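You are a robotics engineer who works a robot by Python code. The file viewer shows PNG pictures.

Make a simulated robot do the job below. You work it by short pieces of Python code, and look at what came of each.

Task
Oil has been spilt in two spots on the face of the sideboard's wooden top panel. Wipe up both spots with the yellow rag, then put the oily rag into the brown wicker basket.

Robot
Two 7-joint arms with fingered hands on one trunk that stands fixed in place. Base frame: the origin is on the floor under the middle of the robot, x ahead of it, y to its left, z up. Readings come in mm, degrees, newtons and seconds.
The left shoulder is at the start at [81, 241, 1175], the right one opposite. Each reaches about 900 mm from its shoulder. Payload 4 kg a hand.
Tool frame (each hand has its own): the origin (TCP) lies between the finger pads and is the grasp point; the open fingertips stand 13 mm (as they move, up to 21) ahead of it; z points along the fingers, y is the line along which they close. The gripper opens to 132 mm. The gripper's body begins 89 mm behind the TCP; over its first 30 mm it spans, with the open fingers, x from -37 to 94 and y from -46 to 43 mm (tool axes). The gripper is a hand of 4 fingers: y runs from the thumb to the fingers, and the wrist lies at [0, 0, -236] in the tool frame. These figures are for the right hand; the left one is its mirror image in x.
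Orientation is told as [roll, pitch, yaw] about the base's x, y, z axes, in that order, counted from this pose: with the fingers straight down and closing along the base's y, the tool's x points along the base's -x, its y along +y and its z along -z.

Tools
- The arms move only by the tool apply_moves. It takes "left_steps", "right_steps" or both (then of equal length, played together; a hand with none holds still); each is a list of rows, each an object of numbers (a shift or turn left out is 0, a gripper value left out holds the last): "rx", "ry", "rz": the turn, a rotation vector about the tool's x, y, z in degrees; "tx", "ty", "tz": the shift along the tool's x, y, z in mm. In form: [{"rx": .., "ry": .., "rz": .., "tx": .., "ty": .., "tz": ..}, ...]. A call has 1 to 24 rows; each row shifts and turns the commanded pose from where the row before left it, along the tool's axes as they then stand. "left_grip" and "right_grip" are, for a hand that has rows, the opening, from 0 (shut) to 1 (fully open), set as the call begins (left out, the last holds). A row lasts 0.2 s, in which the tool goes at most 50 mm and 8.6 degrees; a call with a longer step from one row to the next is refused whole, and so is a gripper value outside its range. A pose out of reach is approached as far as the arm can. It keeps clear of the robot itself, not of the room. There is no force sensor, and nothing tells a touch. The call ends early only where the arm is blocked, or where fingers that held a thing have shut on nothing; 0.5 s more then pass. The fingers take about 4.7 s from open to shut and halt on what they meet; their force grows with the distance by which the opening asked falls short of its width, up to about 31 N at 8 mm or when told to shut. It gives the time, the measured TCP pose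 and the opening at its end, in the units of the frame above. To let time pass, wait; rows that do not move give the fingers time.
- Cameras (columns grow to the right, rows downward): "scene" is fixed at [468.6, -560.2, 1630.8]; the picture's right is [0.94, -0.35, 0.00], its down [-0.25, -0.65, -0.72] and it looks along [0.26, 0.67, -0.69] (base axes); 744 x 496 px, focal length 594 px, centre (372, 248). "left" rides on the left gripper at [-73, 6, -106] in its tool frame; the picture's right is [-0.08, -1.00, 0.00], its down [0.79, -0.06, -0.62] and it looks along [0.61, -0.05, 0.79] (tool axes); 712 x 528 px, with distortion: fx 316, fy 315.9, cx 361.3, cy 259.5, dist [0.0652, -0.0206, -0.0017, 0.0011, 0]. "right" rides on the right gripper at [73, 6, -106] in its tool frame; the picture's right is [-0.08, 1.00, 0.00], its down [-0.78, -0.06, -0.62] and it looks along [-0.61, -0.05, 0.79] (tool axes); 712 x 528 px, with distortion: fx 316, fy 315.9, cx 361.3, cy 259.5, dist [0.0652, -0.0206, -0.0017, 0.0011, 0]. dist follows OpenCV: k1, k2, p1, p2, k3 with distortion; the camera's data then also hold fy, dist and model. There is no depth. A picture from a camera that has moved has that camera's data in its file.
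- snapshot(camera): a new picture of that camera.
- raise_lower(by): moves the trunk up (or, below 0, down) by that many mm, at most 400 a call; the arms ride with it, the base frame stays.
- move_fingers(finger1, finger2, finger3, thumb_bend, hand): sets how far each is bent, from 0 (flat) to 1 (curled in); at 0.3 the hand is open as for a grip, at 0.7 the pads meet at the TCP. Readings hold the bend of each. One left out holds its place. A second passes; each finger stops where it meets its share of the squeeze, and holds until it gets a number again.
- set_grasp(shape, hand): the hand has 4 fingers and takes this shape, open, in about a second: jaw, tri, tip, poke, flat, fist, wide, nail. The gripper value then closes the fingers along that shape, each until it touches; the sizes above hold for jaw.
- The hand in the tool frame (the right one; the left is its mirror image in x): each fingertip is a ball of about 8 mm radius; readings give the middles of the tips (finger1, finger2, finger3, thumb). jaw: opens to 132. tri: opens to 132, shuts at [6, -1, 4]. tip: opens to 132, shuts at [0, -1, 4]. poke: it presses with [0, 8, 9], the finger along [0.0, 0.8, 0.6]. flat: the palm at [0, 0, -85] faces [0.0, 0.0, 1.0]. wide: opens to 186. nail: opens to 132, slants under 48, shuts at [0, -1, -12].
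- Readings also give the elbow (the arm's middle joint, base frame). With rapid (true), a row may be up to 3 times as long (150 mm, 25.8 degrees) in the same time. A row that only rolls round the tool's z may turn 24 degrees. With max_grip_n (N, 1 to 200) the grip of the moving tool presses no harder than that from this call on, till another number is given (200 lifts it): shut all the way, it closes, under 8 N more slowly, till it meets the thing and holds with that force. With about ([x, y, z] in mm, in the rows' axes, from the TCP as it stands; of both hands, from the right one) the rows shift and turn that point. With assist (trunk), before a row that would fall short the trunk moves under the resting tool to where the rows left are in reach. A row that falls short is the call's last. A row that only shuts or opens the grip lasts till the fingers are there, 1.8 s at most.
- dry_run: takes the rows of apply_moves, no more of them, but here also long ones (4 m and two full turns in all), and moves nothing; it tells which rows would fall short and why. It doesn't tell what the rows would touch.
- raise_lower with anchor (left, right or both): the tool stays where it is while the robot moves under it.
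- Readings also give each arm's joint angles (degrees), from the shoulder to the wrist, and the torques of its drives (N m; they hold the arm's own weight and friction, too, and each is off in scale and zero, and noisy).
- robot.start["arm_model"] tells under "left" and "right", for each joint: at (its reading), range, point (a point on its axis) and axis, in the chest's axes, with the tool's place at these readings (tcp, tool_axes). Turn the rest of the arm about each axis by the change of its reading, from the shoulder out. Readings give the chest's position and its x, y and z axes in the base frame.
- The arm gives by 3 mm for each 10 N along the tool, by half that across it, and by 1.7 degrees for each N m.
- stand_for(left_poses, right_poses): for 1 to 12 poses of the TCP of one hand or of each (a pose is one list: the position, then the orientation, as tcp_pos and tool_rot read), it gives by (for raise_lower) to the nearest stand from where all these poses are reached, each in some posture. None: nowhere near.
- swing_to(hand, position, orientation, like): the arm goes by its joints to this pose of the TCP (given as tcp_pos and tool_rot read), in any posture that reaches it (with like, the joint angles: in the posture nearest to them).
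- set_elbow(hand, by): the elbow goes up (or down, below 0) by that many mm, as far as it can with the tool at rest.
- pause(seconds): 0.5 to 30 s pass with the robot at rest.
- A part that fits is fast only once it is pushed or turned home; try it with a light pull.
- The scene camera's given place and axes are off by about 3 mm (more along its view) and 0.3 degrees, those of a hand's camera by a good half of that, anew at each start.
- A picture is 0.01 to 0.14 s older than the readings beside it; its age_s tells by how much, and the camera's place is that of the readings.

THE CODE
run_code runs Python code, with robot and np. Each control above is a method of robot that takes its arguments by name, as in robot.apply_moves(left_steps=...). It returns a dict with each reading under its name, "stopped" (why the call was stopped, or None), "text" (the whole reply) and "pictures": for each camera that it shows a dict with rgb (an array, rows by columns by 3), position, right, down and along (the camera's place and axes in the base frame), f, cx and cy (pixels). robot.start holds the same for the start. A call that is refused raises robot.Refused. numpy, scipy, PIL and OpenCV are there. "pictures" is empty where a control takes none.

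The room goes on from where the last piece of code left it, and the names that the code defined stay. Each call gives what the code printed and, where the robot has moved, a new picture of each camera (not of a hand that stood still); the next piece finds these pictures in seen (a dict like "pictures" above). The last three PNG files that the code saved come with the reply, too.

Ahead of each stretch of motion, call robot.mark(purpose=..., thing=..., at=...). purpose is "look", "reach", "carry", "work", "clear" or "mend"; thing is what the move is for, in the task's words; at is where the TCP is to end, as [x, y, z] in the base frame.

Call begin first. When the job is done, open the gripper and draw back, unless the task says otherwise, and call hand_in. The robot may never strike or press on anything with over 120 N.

Request:
begin()

```text
The code runs in /workdir/runs/start0.
time_s: 0.0
left_tcp_pos: [399.0, 411.6, 1208.4]
left_tool_rot: [0.0, 0.1, 0.0]
left_opening: 131.9
left_shape: jaw
left_bend: [0.3, 0.3, 0.3, 0.3]
left_fingertips: [[-22.6, 73.8, 4.9], [-0.3, 73.4, 5.2], [23.2, 73.7, 4.6], [-0.2, -76.2, 3.9]]
left_joint angles: [169.5, -16.1, -49.4, 105.0, 24.1, -76.7, 37.0]
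left_joint torques: [9.98, -1.66, -3.1, -4.84, 0.09, 0.06, 0.06]
left_elbow: [199.6, 169.8, 1491.8]
right_tcp_pos: [504.5, -1.8, 1144.5]
right_tool_rot: [0.0, 0.0, 0.0]
right_opening: 131.7
right_shape: jaw
right_bend: [0.3, 0.3, 0.3, 0.3]
right_fingertips: [[23.5, 74.0, 5.2], [-0.2, 73.0, 4.9], [-22.8, 74.2, 5.6], [0.3, -75.6, 4.0]]
right_joint angles: [155.9, -1.8, 41.3, 85.0, -19.7, -70.9, -45.7]
right_joint torques: [16.91, 4.6, 3.07, -5.64, 0.05, 0.24, -0.26]
right_elbow: [277.7, -210.4, 1459.7]
trunk travel left (down, up): [-189.0, 162.0]
chest position: [61.6, -0.2, 1177.6]
chest axes: [[0.993, -0.0002, -0.1181], [0.0002, 1.0, 0.0], [0.1181, 0.0, 0.993]]
at 0 s; pictures: scene, right, left
```

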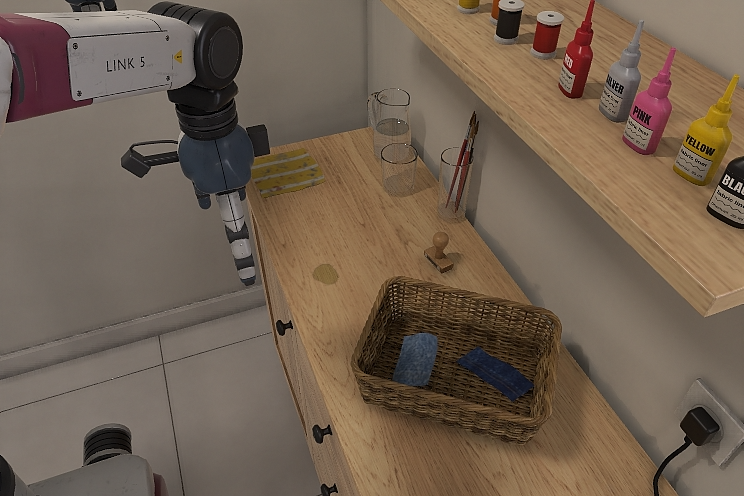

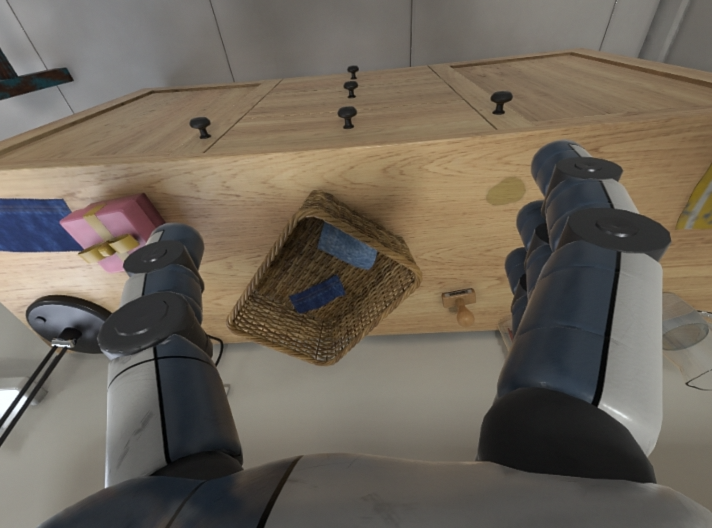

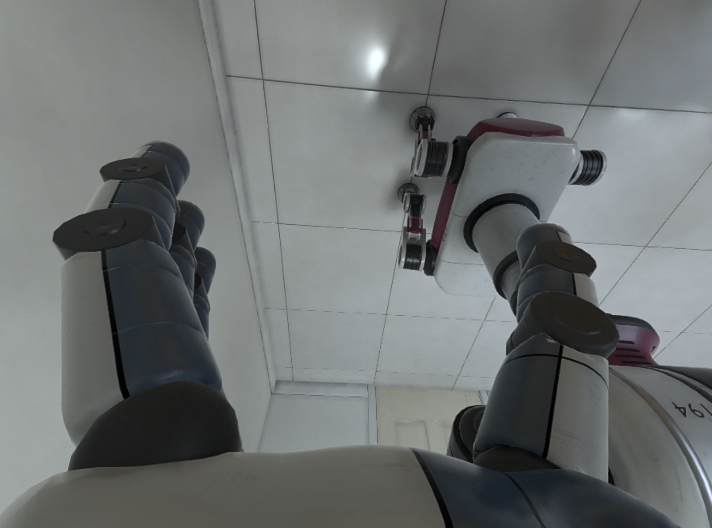

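```python
import numpy as np, cv2
from PIL import Image
S=robot.start
print(S.keys())
for k,p in S['pictures'].items():
    print(k,{a:b for a,b in p.items() if a!='rgb'})
print(S['arm_model'])
def save(p,name,box=None,sc=2):
    im=Image.fromarray(np.asarray(p['rgb']).astype(np.uint8))
    if box: im=im.crop(box)
    im=im.resize((int(im.width*sc),int(im.height*sc)),Image.BICUBIC); im.save(name)
save(S['pictures']['scene'],'a.png',None,2)
save(S['pictures']['scene'],'b.png',(220,100,480,320),5)
save(S['pictures']['right'],'c.png',None,2)
```

```text
dict_keys(['stopped', 'text', 'time_s', 'left_tcp_pos', 'left_tool_rot', 'left_opening', 'left_shape', 'left_bend', 'left_fingertips', 'left_joint angles', 'left_joint torques', 'left_elbow', 'right_tcp_pos', 'right_tool_rot', 'right_opening', 'right_shape', 'right_bend', 'right_fingertips', 'right_joint angles', 'right_joint torques', 'right_elbow', 'trunk travel left (down, up)', 'chest position', 'chest axes', 'pictures', 'arm_model'])
scene {'position': array([ 468.6, -560.2, 1630.8]), 'right': array([ 0.935 , -0.3547,  0.    ]), 'down': array([-0.2455, -0.6471, -0.7218]), 'along': array([ 0.256 ,  0.6749, -0.6921]), 'f': 593.6, 'cx': 372.0, 'cy': 248.0, 'age_s': 0.088}
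right {'position': array([ 429.5,    3.2, 1249.7]), 'right': array([ 7.980e-02,  9.968e-01, -4.000e-04]), 'down': array([ 0.7845, -0.0625,  0.6169]), 'along': array([ 0.615 , -0.0496, -0.787 ]), 'f': 316.0, 'cx': 361.3, 'cy': 259.5, 'fy': 315.9, 'dist': array([ 0.0652, -0.0206, -0.0017,  0.0011,  0.    ]), 'model': 'radial', 'age_s': 0.021}
left {'position': array([ 470.3,  417.6, 1314.7]), 'right': array([ 0.0767, -0.997 ,  0.0015]), 'down': array([-0.7857, -0.0595,  0.6157]), 'along': array([-0.6139, -0.0484, -0.7879]), 'f': 316.0, 'cx': 361.3, 'cy': 259.5, 'fy': 315.9, 'dist': array([ 0.0652, -0.0206, -0.0017,  0.0011,  0.    ]), 'model': 'radial', 'age_s': 0.039}
{'left': {'at': [169.54, -16.06, -49.41, 105.03, 24.08, -76.66, 37.05], 'range': [[-66.0, 170.0], [-23.0, 147.0], [-147.0, 147.0], [2.0, 144.0], [-164.0, 164.0], [-115.0, 115.0], [-172.0, 172.0]], 'point': [[20.0, 170.2, 0.0], [20.0, 241.2, 0.0], [38.0, 212.7, 97.3], [100.5, 168.5, 327.0], [172.8, 244.8, 339.3], [304.1, 412.1, 304.9], [310.6, 412.1, 250.3]], 'axis': [[0.0, -1.0, 0.0], [-0.9834, 0.0, 0.1815], [-0.1745, 0.2766, -0.945], [-0.7141, 0.6253, 0.3148], [-0.6095, -0.7765, 0.1597], [0.7924, -0.6026, 0.0943], [-0.1182, -0.0001, 0.993]], 'slides': [False, False, False, False, False, False, False], 'tcp': [332.0, 412.1, 70.2], 'tool_axes': [[-0.993, 0.0002, -0.1182], [0.0002, 1.0, 0.0001], [0.1182, 0.0001, -0.993]]}, 'right': {'at': [155.94, -1.8, 41.27, 85.01, -19.66, -70.91, -45.73], 'range': [[-66.0, 170.0], [-23.0, 147.0], [-147.0, 147.0], [2.0, 144.0], [-164.0, 164.0], [-115.0, 115.0], [-172.0, 172.0]], 'point': [[20.0, -170.2, 0.0], [20.0, -241.2, 0.0], [62.0, -238.0, 94.0], [180.5, -210.3, 303.3], [263.1, -144.3, 307.0], [416.2, -2.2, 254.3], [422.7, -2.2, 199.7]], 'axis': [[0.0, -1.0, 0.0], [0.9131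, 0.0, -0.4077], [0.4075, 0.0315, 0.9127], [-0.612, 0.7512, 0.2473], [0.7107, 0.6596, -0.2448], [0.6931, -0.7161, 0.0825], [0.1182, 0.0001, -0.993]], 'slides': [False, False, False, False, False, False, False], 'tcp': [444.1, -2.2, 19.6], 'tool_axes': [[-0.993, 0.0002, -0.1182], [0.0002, 1.0, 0.0001], [0.1182, 0.0001, -0.993]]}}
at 0 s; pictures: a.png, b.png, c.png
```

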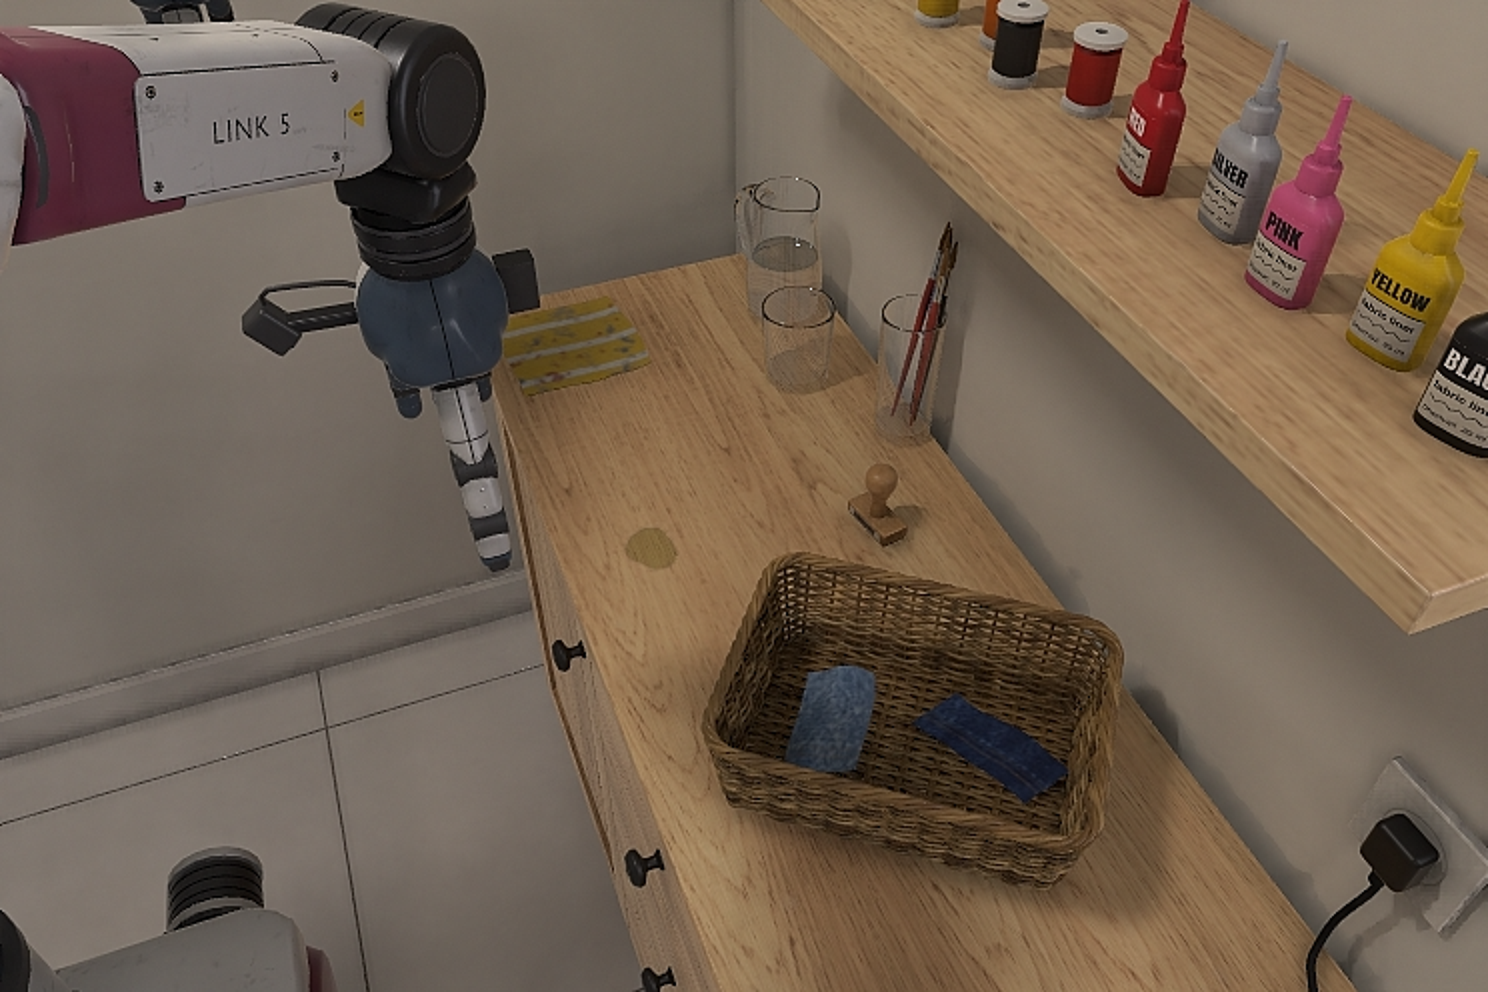

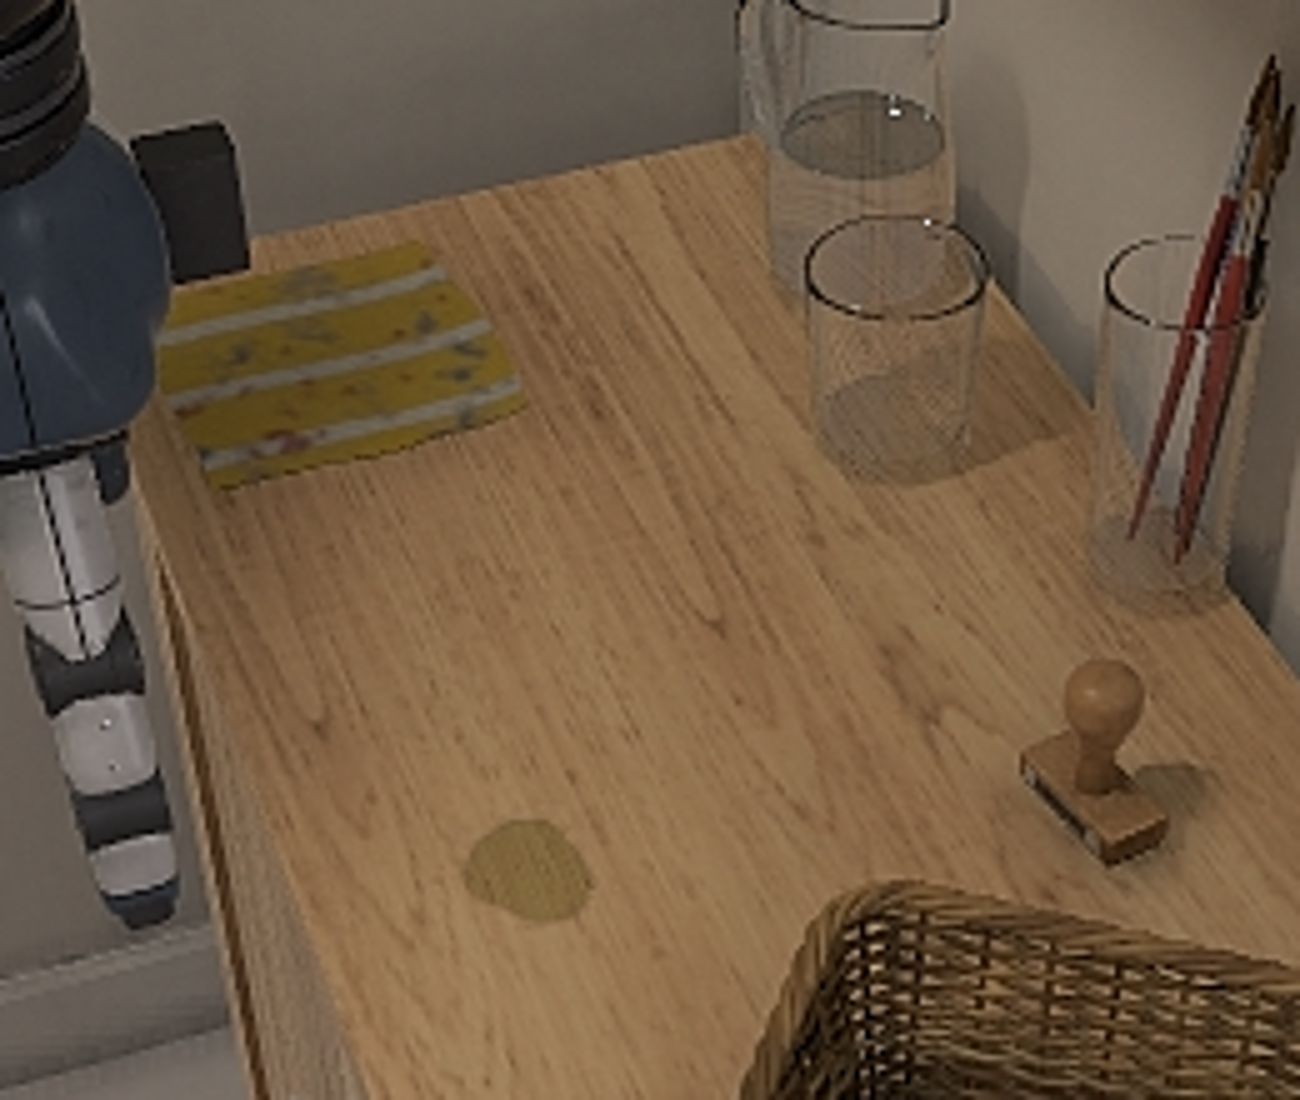

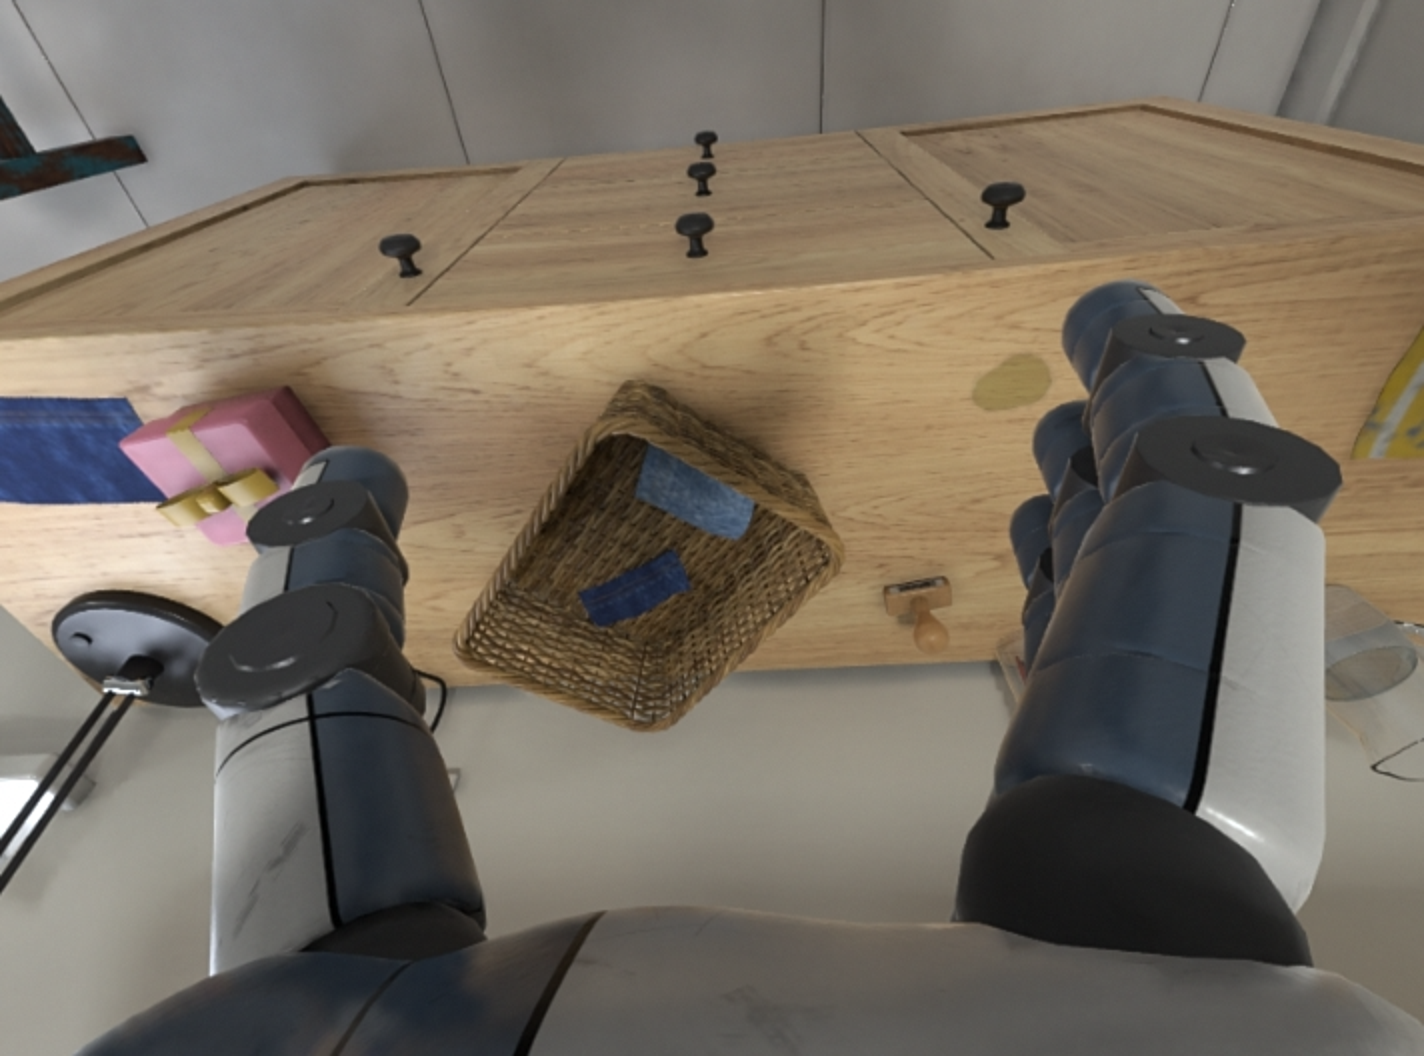

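```python
def ray(p,uv):
    u,v=uv
    if 'dist' in p:
        K=np.array([[p['f'],0,p['cx']],[0,p['fy'],p['cy']],[0,0,1]])
        x,y=cv2.undistortPointsIter(np.array([[[u,v]]],float),K,np.array(p['dist']),None,None,(cv2.TERM_CRITERIA_COUNT|cv2.TERM_CRITERIA_EPS,50,1e-8))[0,0]
    else:
        x,y=(u-p['cx'])/p['f'],(v-p['cy'])/p['f']
    d=x*np.array(p['right'])+y*np.array(p['down'])+np.array(p['along'])
    return np.array(p['position'],float),d/np.linalg.norm(d)
def onz(p,uv,z):
    o,d=ray(p,uv); return o+d*(z-o[2])/d[2]
def tri(*obs):
    A=np.zeros((3,3));b=np.zeros(3);rs=[]
    for p,uv in obs:
        o,d=ray(p,uv);M=np.eye(3)-np.outer(d,d);A+=M;b+=M@o;rs.append((o,M))
    X=np.linalg.solve(A,b)
    return X.round(1),[round(float(np.linalg.norm(M@(X-o))),1) for o,M in rs]
def proj(p,X):
    X=np.asarray(X,float)-p['position']
    z=X@p['along'];x=X@p['right']/z;y=X@p['down']/z
    if 'dist' in p:
        k1,k2,p1,p2,k3=p['dist'];r2=x*x+y*y
        bad=(r2>3)
        f=1+k1*r2+k2*r2**2
        x,y=x*f+2*p1*x*y+p2*(r2+2*x*x),y*f+p1*(r2+2*y*y)+2*p2*x*y
        x=np.where(bad,-99,x)
    x=np.where(z<=0,-99,x)
    return np.stack([x*p['f']+p['cx'],y*p.get('fy',p['f'])+p['cy']],-1)
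def ortho(p,z,xr,yr,s=1.0,grid=50):
    xs=np.arange(xr[1],xr[0],-1/s);ys=np.arange(yr[1],yr[0],-1/s)
    Y,X=np.meshgrid(ys,xs)
    uv=proj(p,np.stack([X,Y,np.full_like(X,z,dtype=float)],-1)).astype(np.float32)
    im=cv2.remap(np.asarray(p['rgb']).astype(np.uint8),uv[...,0],uv[...,1],cv2.INTER_CUBIC)
    if grid:
        for x in range(int(np.ceil(xr[0]/grid)*grid),int(xr[1]),grid):
            r=int((xr[1]-x)*s);cv2.line(im,(0,r),(8,r),(0,255,0),1);cv2.putText(im,str(x),(10,r+4),0,0.4,(0,255,0),1)
            for y in range(int(np.ceil(yr[0]/grid)*grid),int(yr[1]),grid):
                cv2.circle(im,(int((yr[1]-y)*s),r),1,(0,255,0),-1)
        for y in range(int(np.ceil(yr[0]/grid)*grid),int(yr[1]),grid):
            c=int((yr[1]-y)*s);cv2.line(im,(c,0),(c,8),(0,255,0),1);cv2.putText(im,str(y),(c-12,20),0,0.4,(0,255,0),1)
    return im
sc=S['pictures']['scene'];rc=S['pictures']['right']
print('oil',tri((sc,(325.5,273.8)),(rc,(506,190.7))))
print('stamp knob',tri((sc,(440.8,239.5)),(rc,(465.5,318))))
print('knob',tri((sc,(280,327)),(rc,(502,96))))
print('knob',tri((sc,(317,433)),(rc,(347,111))))
print('rag corner',tri((sc,(325,181)),(rc,(676,229))))
print('cloth',tri((sc,(458,362)),(rc,(336,274))))
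```

```text
oil (array([661.5, 200.9, 812.4]), [2.1, 2.1])
stamp knob (array([877.4, 155.2, 868.7]), [2.9, 2.9])
knob (array([563.2, 219.5, 675.9]), [0.4, 0.4])
knob (array([564.4, -31.7, 672.5]), [1.3, 1.3])
rag corner (array([745.3, 464.8, 822. ]), [1.9, 1.9])
cloth (array([804. , -71.7, 813.8]), [3.4, 3.4])
at 0 s; pictures: none, as the robot has not moved
```

```python
a=ortho(sc,815,(520,1050),(-800,750),1.0);b=ortho(rc,815,(520,1050),(-800,750),1.0)
Image.fromarray(np.vstack([a,b])).save('a.png')
save(sc,'b.png',(300,280,744,496),3.5)
save(rc,'c.png',(0,130,356,380),4)
```

```text
at 0 s; pictures: a.png, b.png, c.png
```

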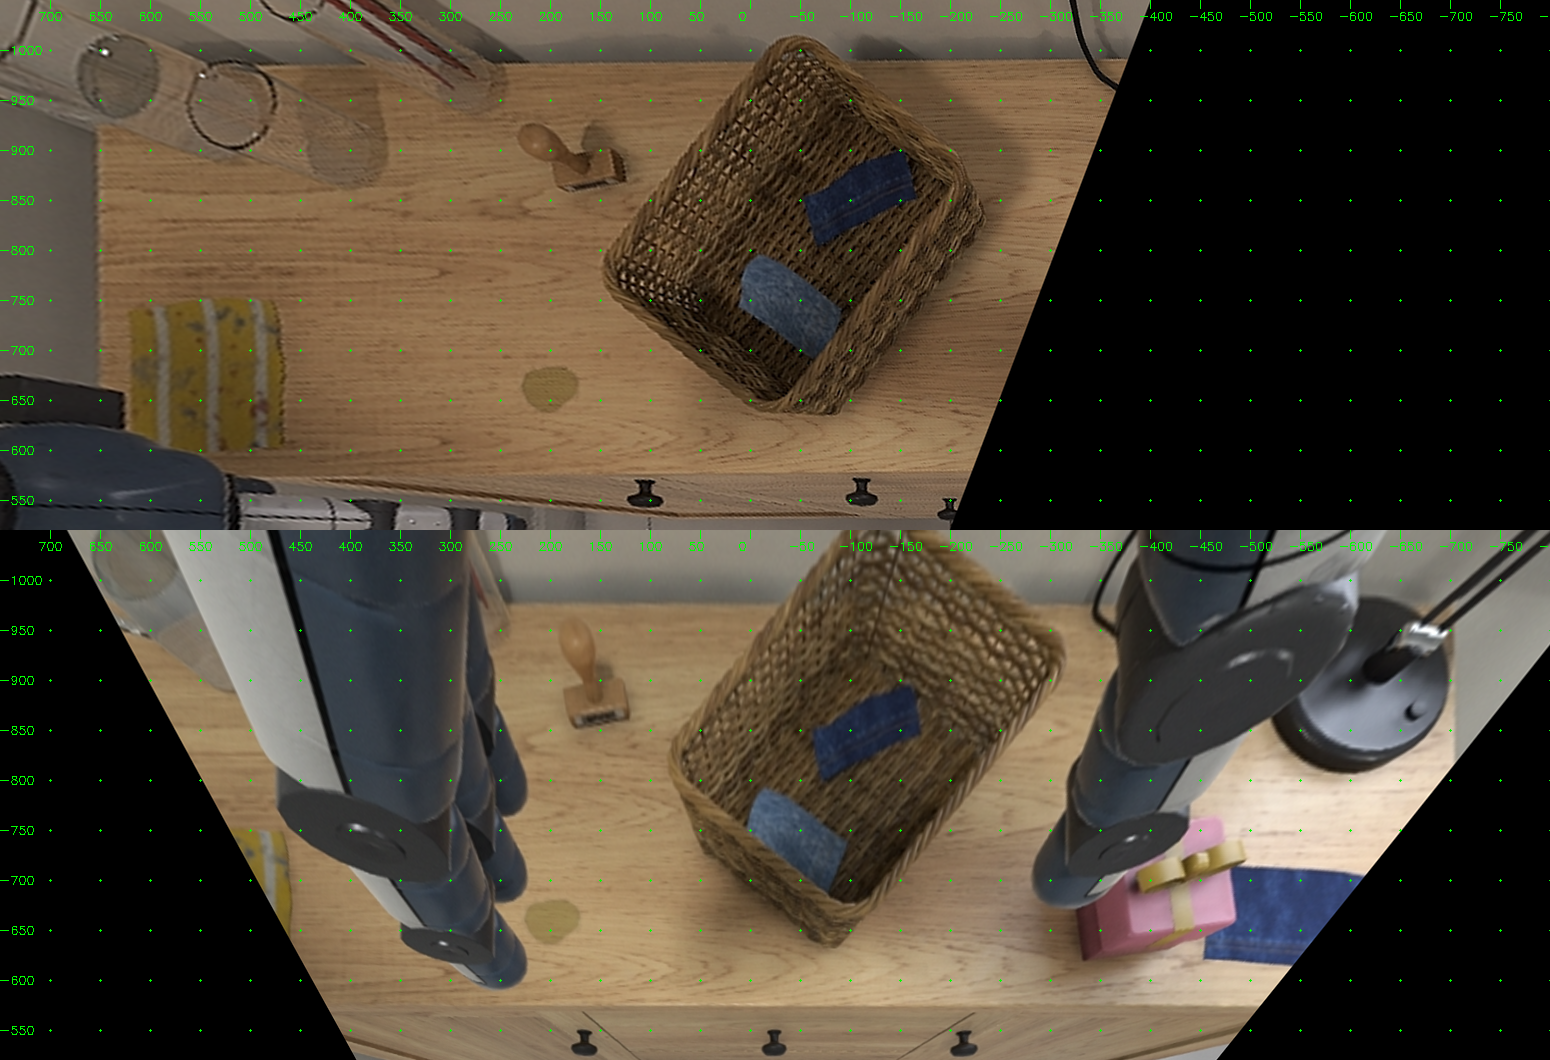

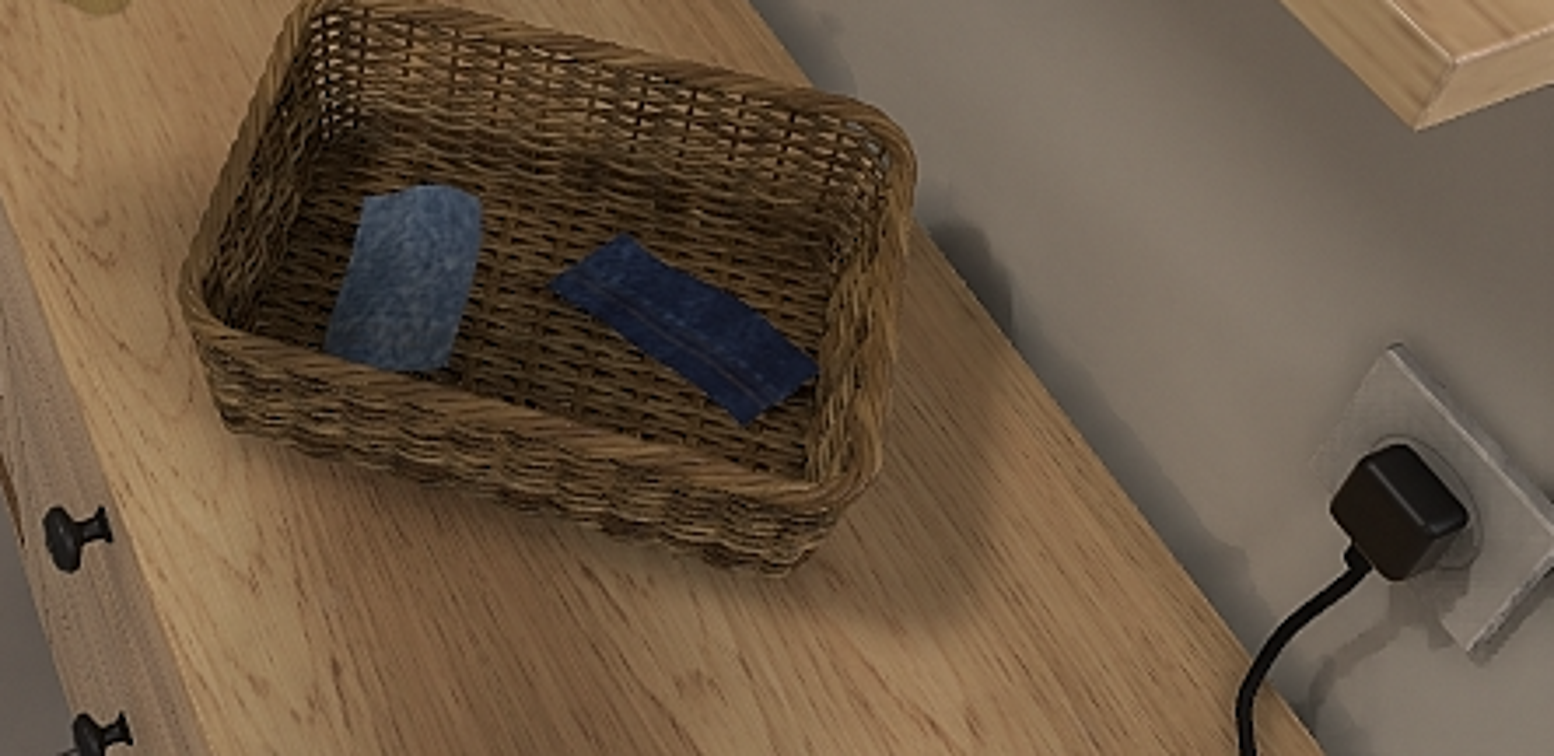

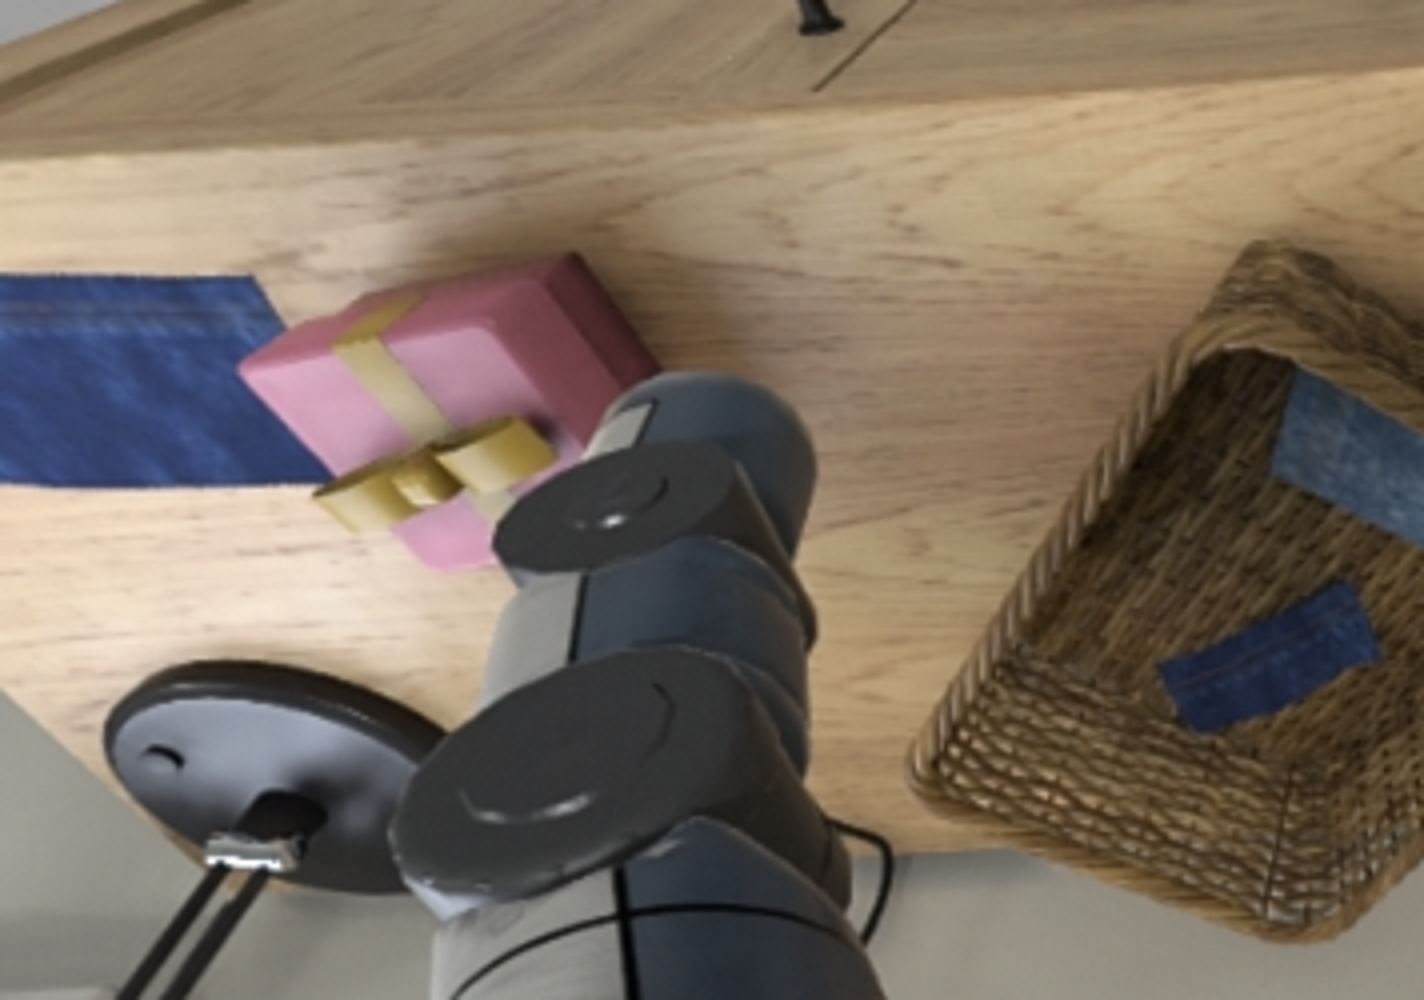

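```python
def huemap(im):
    f=cv2.GaussianBlur(im.astype(np.float32),(0,0),2)+1
    v=(f[...,1]-f[...,2])/(f[...,0]-f[...,2]+1e-3)
    v=np.clip((v-0.4)/0.45,0,1)
    return cv2.applyColorMap((v*255).astype(np.uint8),cv2.COLORMAP_TURBO)[...,::-1]
a=ortho(sc,815,(520,1050),(-800,750),1.0,0);b=ortho(rc,815,(520,1050),(-800,750),1.0,0)
Image.fromarray(np.vstack([huemap(a),huemap(b)])).save('a.png')
a=ortho(sc,815,(600,1000),(50,350),2.5);b=ortho(rc,815,(600,1000),(50,350),2.5)
Image.fromarray(np.hstack([a,b])).save('b.png')
save(rc,'c.png',(400,250,540,360),8)
```

```text
at 0 s; pictures: a.png, b.png, c.png
```

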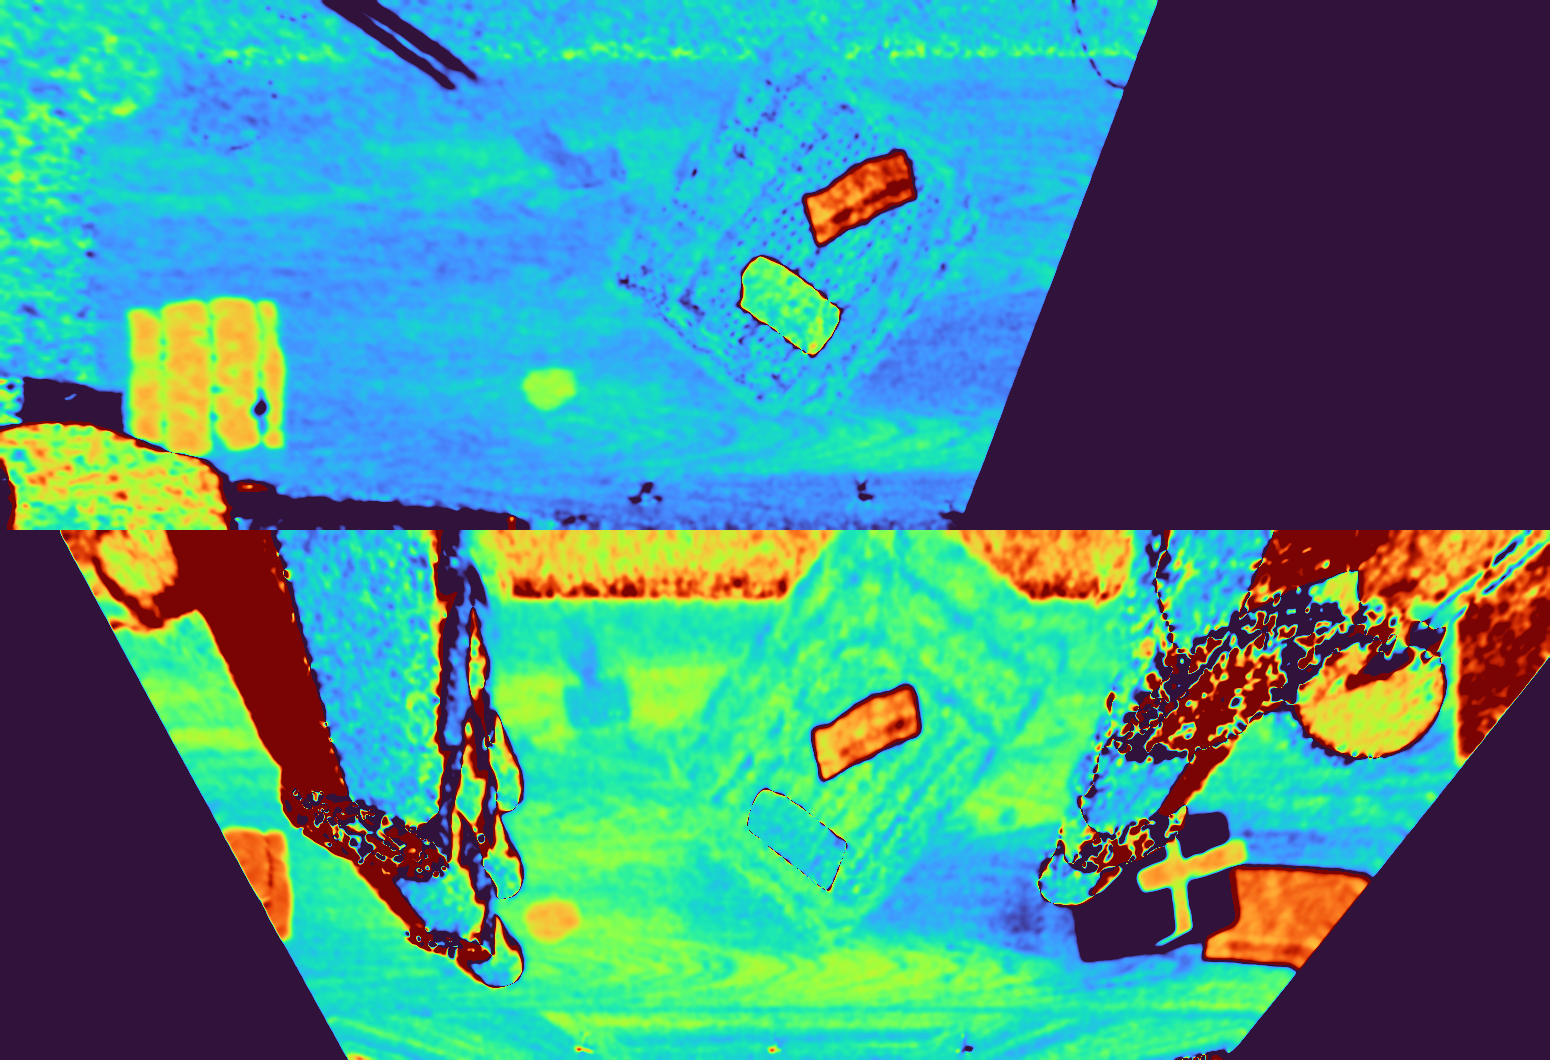

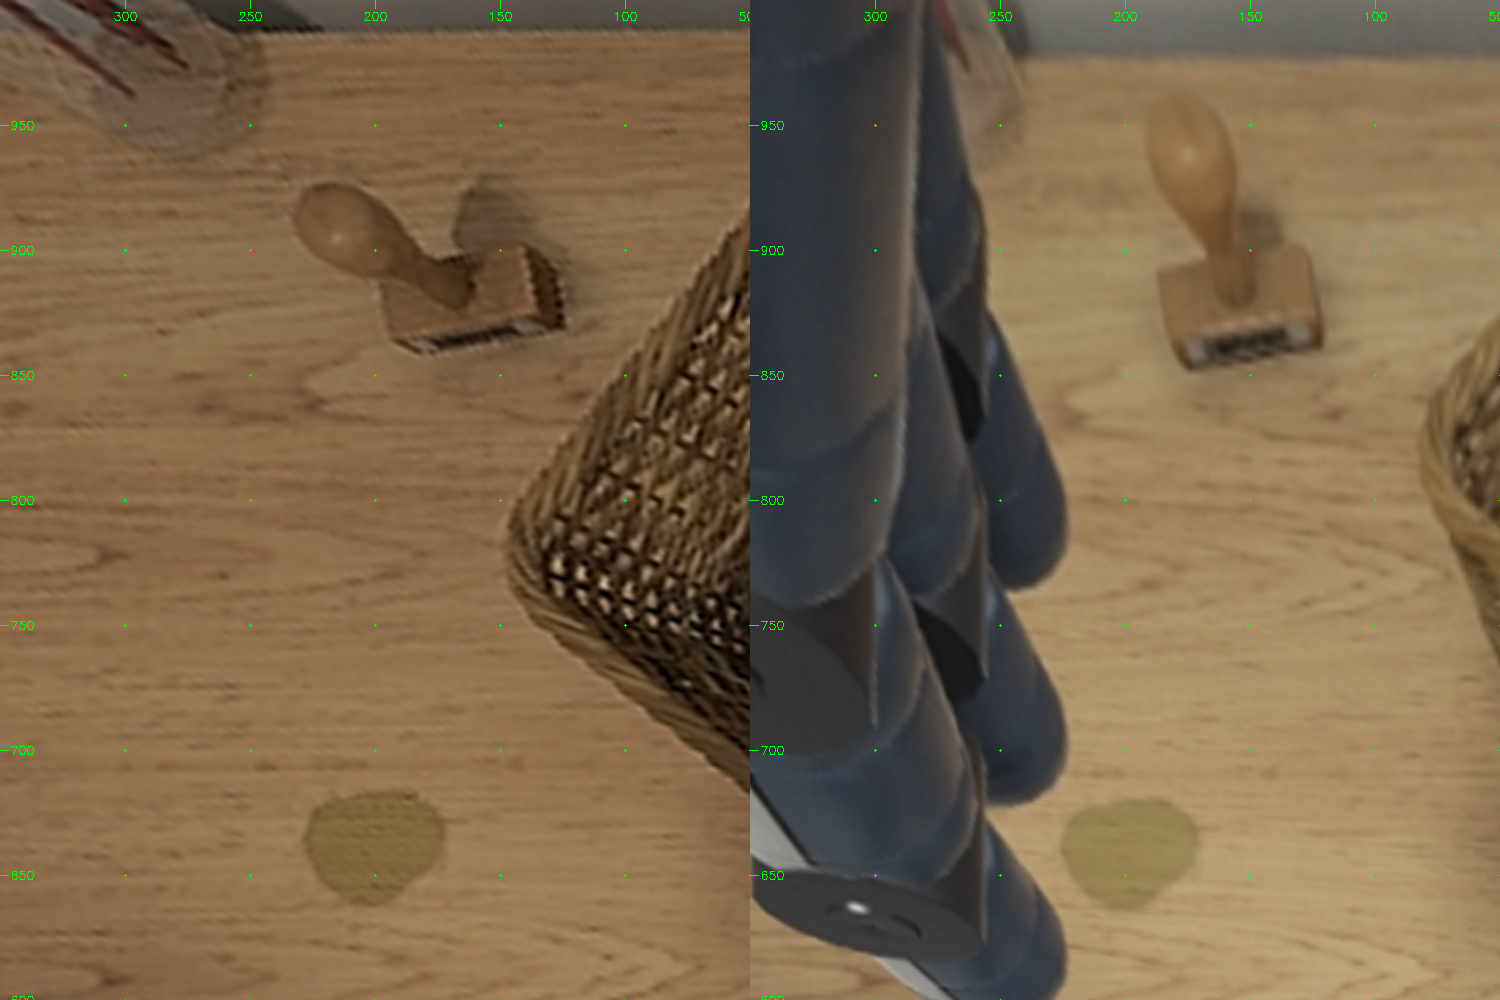

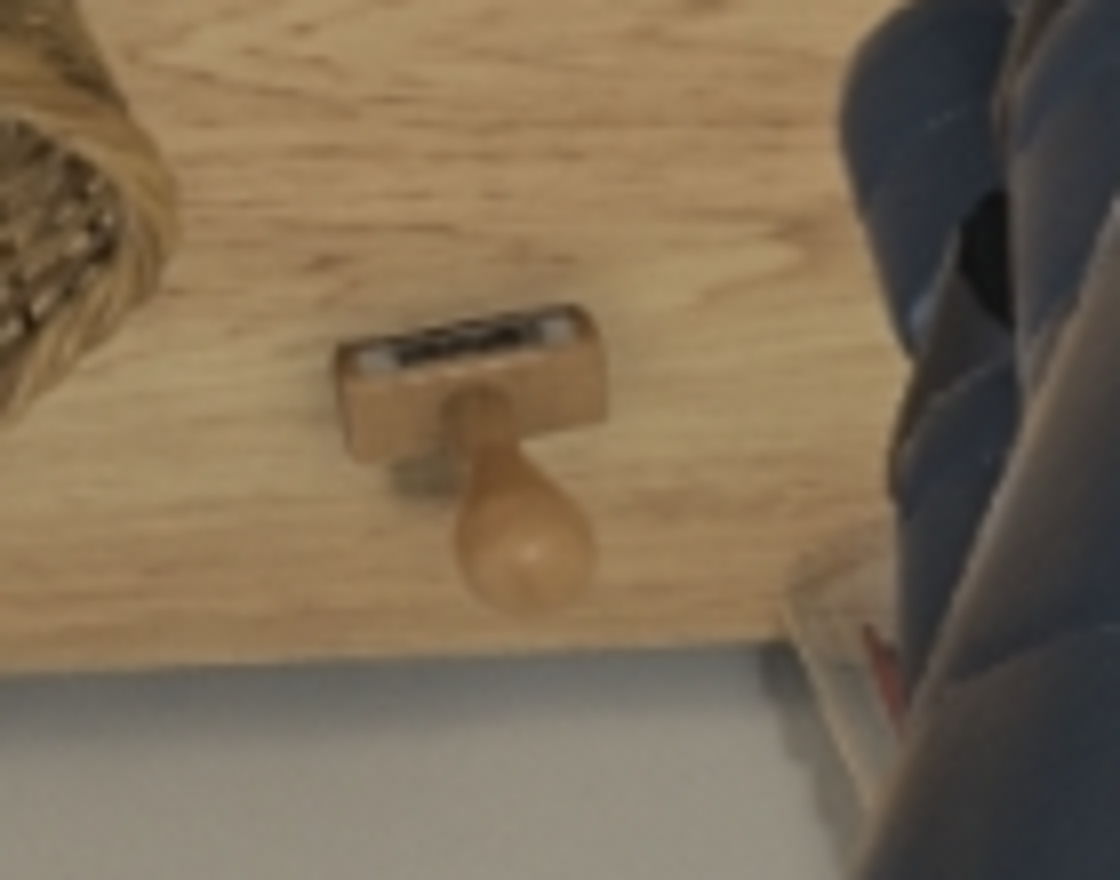

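```python
from scipy.spatial.transform import Rotation as Rot, Slerp
lc=S['pictures']['left']
def onx(p,uv,x):
    o,d=ray(p,uv); return o+d*(x-o[0])/d[0]
print('side wall',onz(sc,(0,378),0),onz(sc,(260,305),0),onz(lc,(226,76),0))
for xw in (1000,1015):
    q=onx(sc,(615,0),xw);q2=onx(sc,(744,80),xw);print('shelf back',q,q2)
    print('shelf front',onz(sc,(715,297),q[2]),onz(sc,(398,0),q[2]))
print('basket rim',tri((sc,(391,279)),(rc,(420,275))),tri((sc,(354,362)),(rc,(304,211))),tri((sc,(558,318)),(rc,(326,363))),tri((sc,(540,424)),(rc,(229,324))))
R0=np.diag([-1.,1,-1])
def Rm(rpy): return Rot.from_euler('xyz',rpy,degrees=True).as_matrix()@R0
def rpy(R): return Rot.from_matrix(R@R0).as_euler('xyz',degrees=True)
for pit in (0,-10,-20,-30):
    for nm,P in dict(rag=[675,540,822],oil=[660,170,822],basket=[780,-50,1000]).items():
        r=robot.stand_for(left_poses=[P+[0,pit,0]])
        print(pit,nm,r['text'])
```

```text
side wall [-267.43912413  888.93247332    0.        ] [588.56509147 895.56428492   0.        ] [235.80867533 881.6137212    0.        ]
shelf back [1000.           13.29501006 1350.85183353] [1000.         -189.52916621 1346.38366143]
shelf front [ 757.60688015 -405.07325037 1350.85183353] [ 754.98635157  106.24296846 1350.85183353]
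shelf back [1015.           29.48323955 1342.94964592] [1015.         -179.06612046 1338.35534928]
shelf front [ 765.76477101 -400.69443734 1342.94964592] [ 763.07027192  125.05487009 1342.94964592]
basket rim (array([738.7,  65.2, 903. ]), [2.6, 2.6]) (array([618.7, -79.4, 914.3]), [5.8, 5.8]) (array([ 954.8, -104.3,  897.3]), [4.5, 4.5]) (array([ 829.6, -251.2,  895.2]), [2.6, 2.6])
0 rag by: -100.0
0 oil by: -100.0
0 basket by: None
-10 rag by: -100.0
-10 oil by: -100.0
-10 basket by: None
-20 rag by: -100.0
-20 oil by: 0.0
-20 basket by: None
-30 rag by: -100.0
-30 oil by: 0.0
-30 basket by: None
at 0 s; pictures: scene
```

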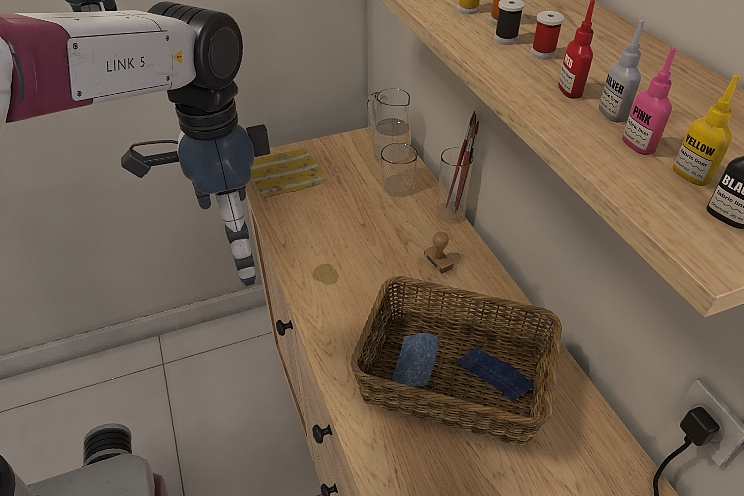

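```python
for P in ([740,-30,980],[760,-60,960],[780,-80,960],[760,-60,900],[720,-10,1020]):
    for o in ([0,-20,-25],[0,-35,-25],[0,-50,-25]):
        r=robot.stand_for(left_poses=[P+o])
        print(P,o,r['text'])
for o in ([0,0,0],[0,0,-90],[0,0,90],[0,0,180]):
    print(o,robot.stand_for(left_poses=[[675,540,822]+o,[675,540,950]+o,[660,150,822]+o,[700,150,822]+o])['text'])
print(robot.stand_for(left_poses=[[780,-400,822,0,-45,-40]])['text'])
print(robot.stand_for(right_poses=[[780,-400,822,0,-20,0]])['text'],robot.stand_for(right_poses=[[650,500,822,0,-45,40]])['text'])
```

```text
[740, -30, 980] [0, -20, -25] by: None
[740, -30, 980] [0, -35, -25] by: 0.0
[740, -30, 980] [0, -50, -25] by: 100.0
[760, -60, 960] [0, -20, -25] by: None
[760, -60, 960] [0, -35, -25] by: None
[760, -60, 960] [0, -50, -25] by: 100.0
[780, -80, 960] [0, -20, -25] by: None
[780, -80, 960] [0, -35, -25] by: None
[780, -80, 960] [0, -50, -25] by: None
[760, -60, 900] [0, -20, -25] by: None
[760, -60, 900] [0, -35, -25] by: None
[760, -60, 900] [0, -50, -25] by: None
[720, -10, 1020] [0, -20, -25] by: 0.0
[720, -10, 1020] [0, -35, -25] by: 100.0
[720, -10, 1020] [0, -50, -25] by: 100.0
[0, 0, 0] by: -100.0
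[0, 0, -90] by: -100.0
[0, 0, 90] by: -100.0
[0, 0, 180] by: -100.0
by: None
by: -100.0 by: None
at 0 s; pictures: scene
```

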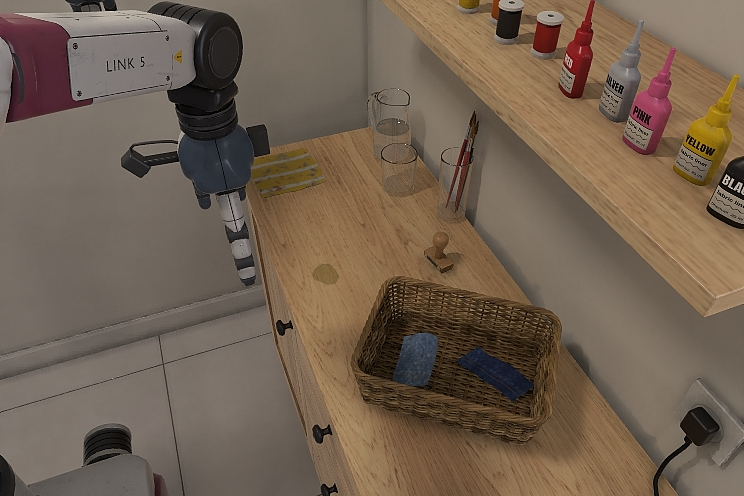

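```python
for x in (600,640,700,720,740,760,780,800,830):
    print(x,robot.stand_for(left_poses=[[x,540,822,0,0,0]])['text'],robot.stand_for(left_poses=[[x,200,822,0,0,0]])['text'],robot.stand_for(left_poses=[[x,540,960,0,0,0]])['text'])
```

```text
600 by: -100.0 by: 0.0 by: -100.0
640 by: -100.0 by: -100.0 by: -100.0
700 by: -100.0 by: -100.0 by: None
720 by: None by: -100.0 by: None
740 by: None by: -100.0 by: None
760 by: None by: -100.0 by: None
780 by: None by: None by: None
800 by: None by: None by: None
830 by: None by: None by: None
at 0 s; pictures: scene
```

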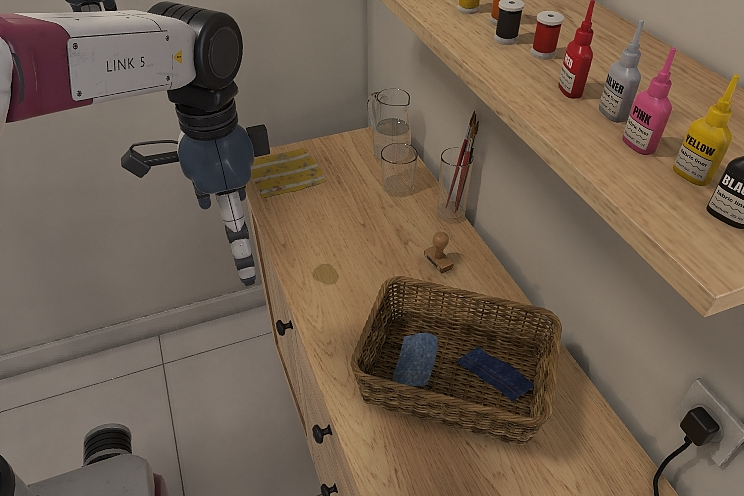

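```python
last=S
def show(r,h='left'):
    print(r['stopped'],r['time_s'],*[ (k,r[h+'_'+k]) for k in ('tcp_pos','tool_rot','opening','joint angles','joint torques','elbow')],sep='\n  ')
def pose(r,h): return np.array(r[h+'_tcp_pos'],float),Rm(r[h+'_tool_rot'])
def mkrows(start,poses):
    p,R=start;rows=[]
    for q,Q in poses:
        t=R.T@(np.asarray(q,float)-p);w=Rot.from_matrix(R.T@Q).as_rotvec(degrees=True)
        rows.append(dict(tx=float(t[0]),ty=float(t[1]),tz=float(t[2]),rx=float(w[0]),ry=float(w[1]),rz=float(w[2])))
        p,R=np.asarray(q,float),Q
    return rows
def line(a,b,step=35,ang=6,n=None,ease=False):
    (p,R),(q,Q)=a,b;q=np.asarray(q,float);p=np.asarray(p,float)
    w=Rot.from_matrix(R.T@Q).as_rotvec()
    if n is None: n=int(max(1,np.ceil(np.linalg.norm(q-p)/step),np.ceil(np.degrees(np.linalg.norm(w))/ang)))
    ts=np.arange(1,n+1)/n
    if ease: ts=0.5*ts+0.5*(3*ts**2-2*ts**3)
    return [(p+(q-p)*t,R@Rot.from_rotvec(w*t).as_matrix()) for t in ts]
robot.mark(purpose='reach',thing='yellow rag',at=[399,412,1108])
last=robot.raise_lower(by=-100)
print(last['text'])
L=line(pose(last,'left'),([665,540,960],Rm([0,0,0])),n=10,ease=True)
Rr=line(pose(last,'right'),([470,-290,1110],Rm([0,0,0])),n=10,ease=True)
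print(robot.dry_run(left_steps=mkrows(pose(last,'left'),L),right_steps=mkrows(pose(last,'right'),Rr))['text'])
```

```text
time_s: 1.3
left_tcp_pos: [427.8, 412.6, 1113.5]
left_tool_rot: [0.2, 6.6, 0.0]
left_opening: 131.9
left_shape: jaw
left_bend: [0.3, 0.3, 0.3, 0.3]
left_fingertips: [[-22.6, 73.8, 4.9], [-0.3, 73.4, 5.2], [23.2, 73.7, 4.6], [-0.2, -76.2, 3.9]]
left_joint angles: [169.9, -18.1, -52.4, 106.1, 26.1, -77.6, 34.1]
left_joint torques: [10.19, -0.71, -3.33, -4.18, 0.11, 0.07, 0.1]
left_elbow: [276.6, 158.2, 1408.1]
left hand out of reach, approached as far as the arm can: row 1 (row 1: the arm would meet the robot's body; short by 41.0 mm and 0.0 degrees)
right_tcp_pos: [503.0, -1.7, 1089.0]
right_tool_rot: [0.2, -0.2, 0.0]
right_opening: 131.7
right_shape: jaw
right_bend: [0.3, 0.3, 0.3, 0.3]
right_fingertips: [[23.5, 74.0, 5.2], [-0.2, 73.0, 4.9], [-22.8, 74.2, 5.6], [0.3, -75.6, 4.0]]
right_joint angles: [168.3, 0.6, 44.1, 92.7, -20.0, -68.8, -41.9]
right_joint torques: [14.21, 4.66, 2.44, -6.05, 0.0, 0.37, -0.34]
right_elbow: [289.6, -223.7, 1408.4]
trunk travel left (down, up): [-130.0, 221.0]
chest position: [94.7, 1.0, 1119.6]
chest axes: [[0.9662, 0.0, -0.2579], [0.0, 1.0, 0.0], [0.2579, 0.0, 0.9662]]
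the left hand was carried 29.0 mm aside
every row is in reach
left fingertips at the last pose, as now bent (base frame): [[690.0, 613.0, 950.0], [667.0, 613.0, 950.0], [644.0, 613.0, 950.0], [667.0, 463.0, 952.0]]
right fingertips at the last pose, as now bent (base frame): [[448.0, -216.0, 1103.0], [471.0, -216.0, 1103.0], [494.0, -216.0, 1103.0], [471.0, -365.0, 1104.0]]
at 1 s; pictures: scene, right, left
```

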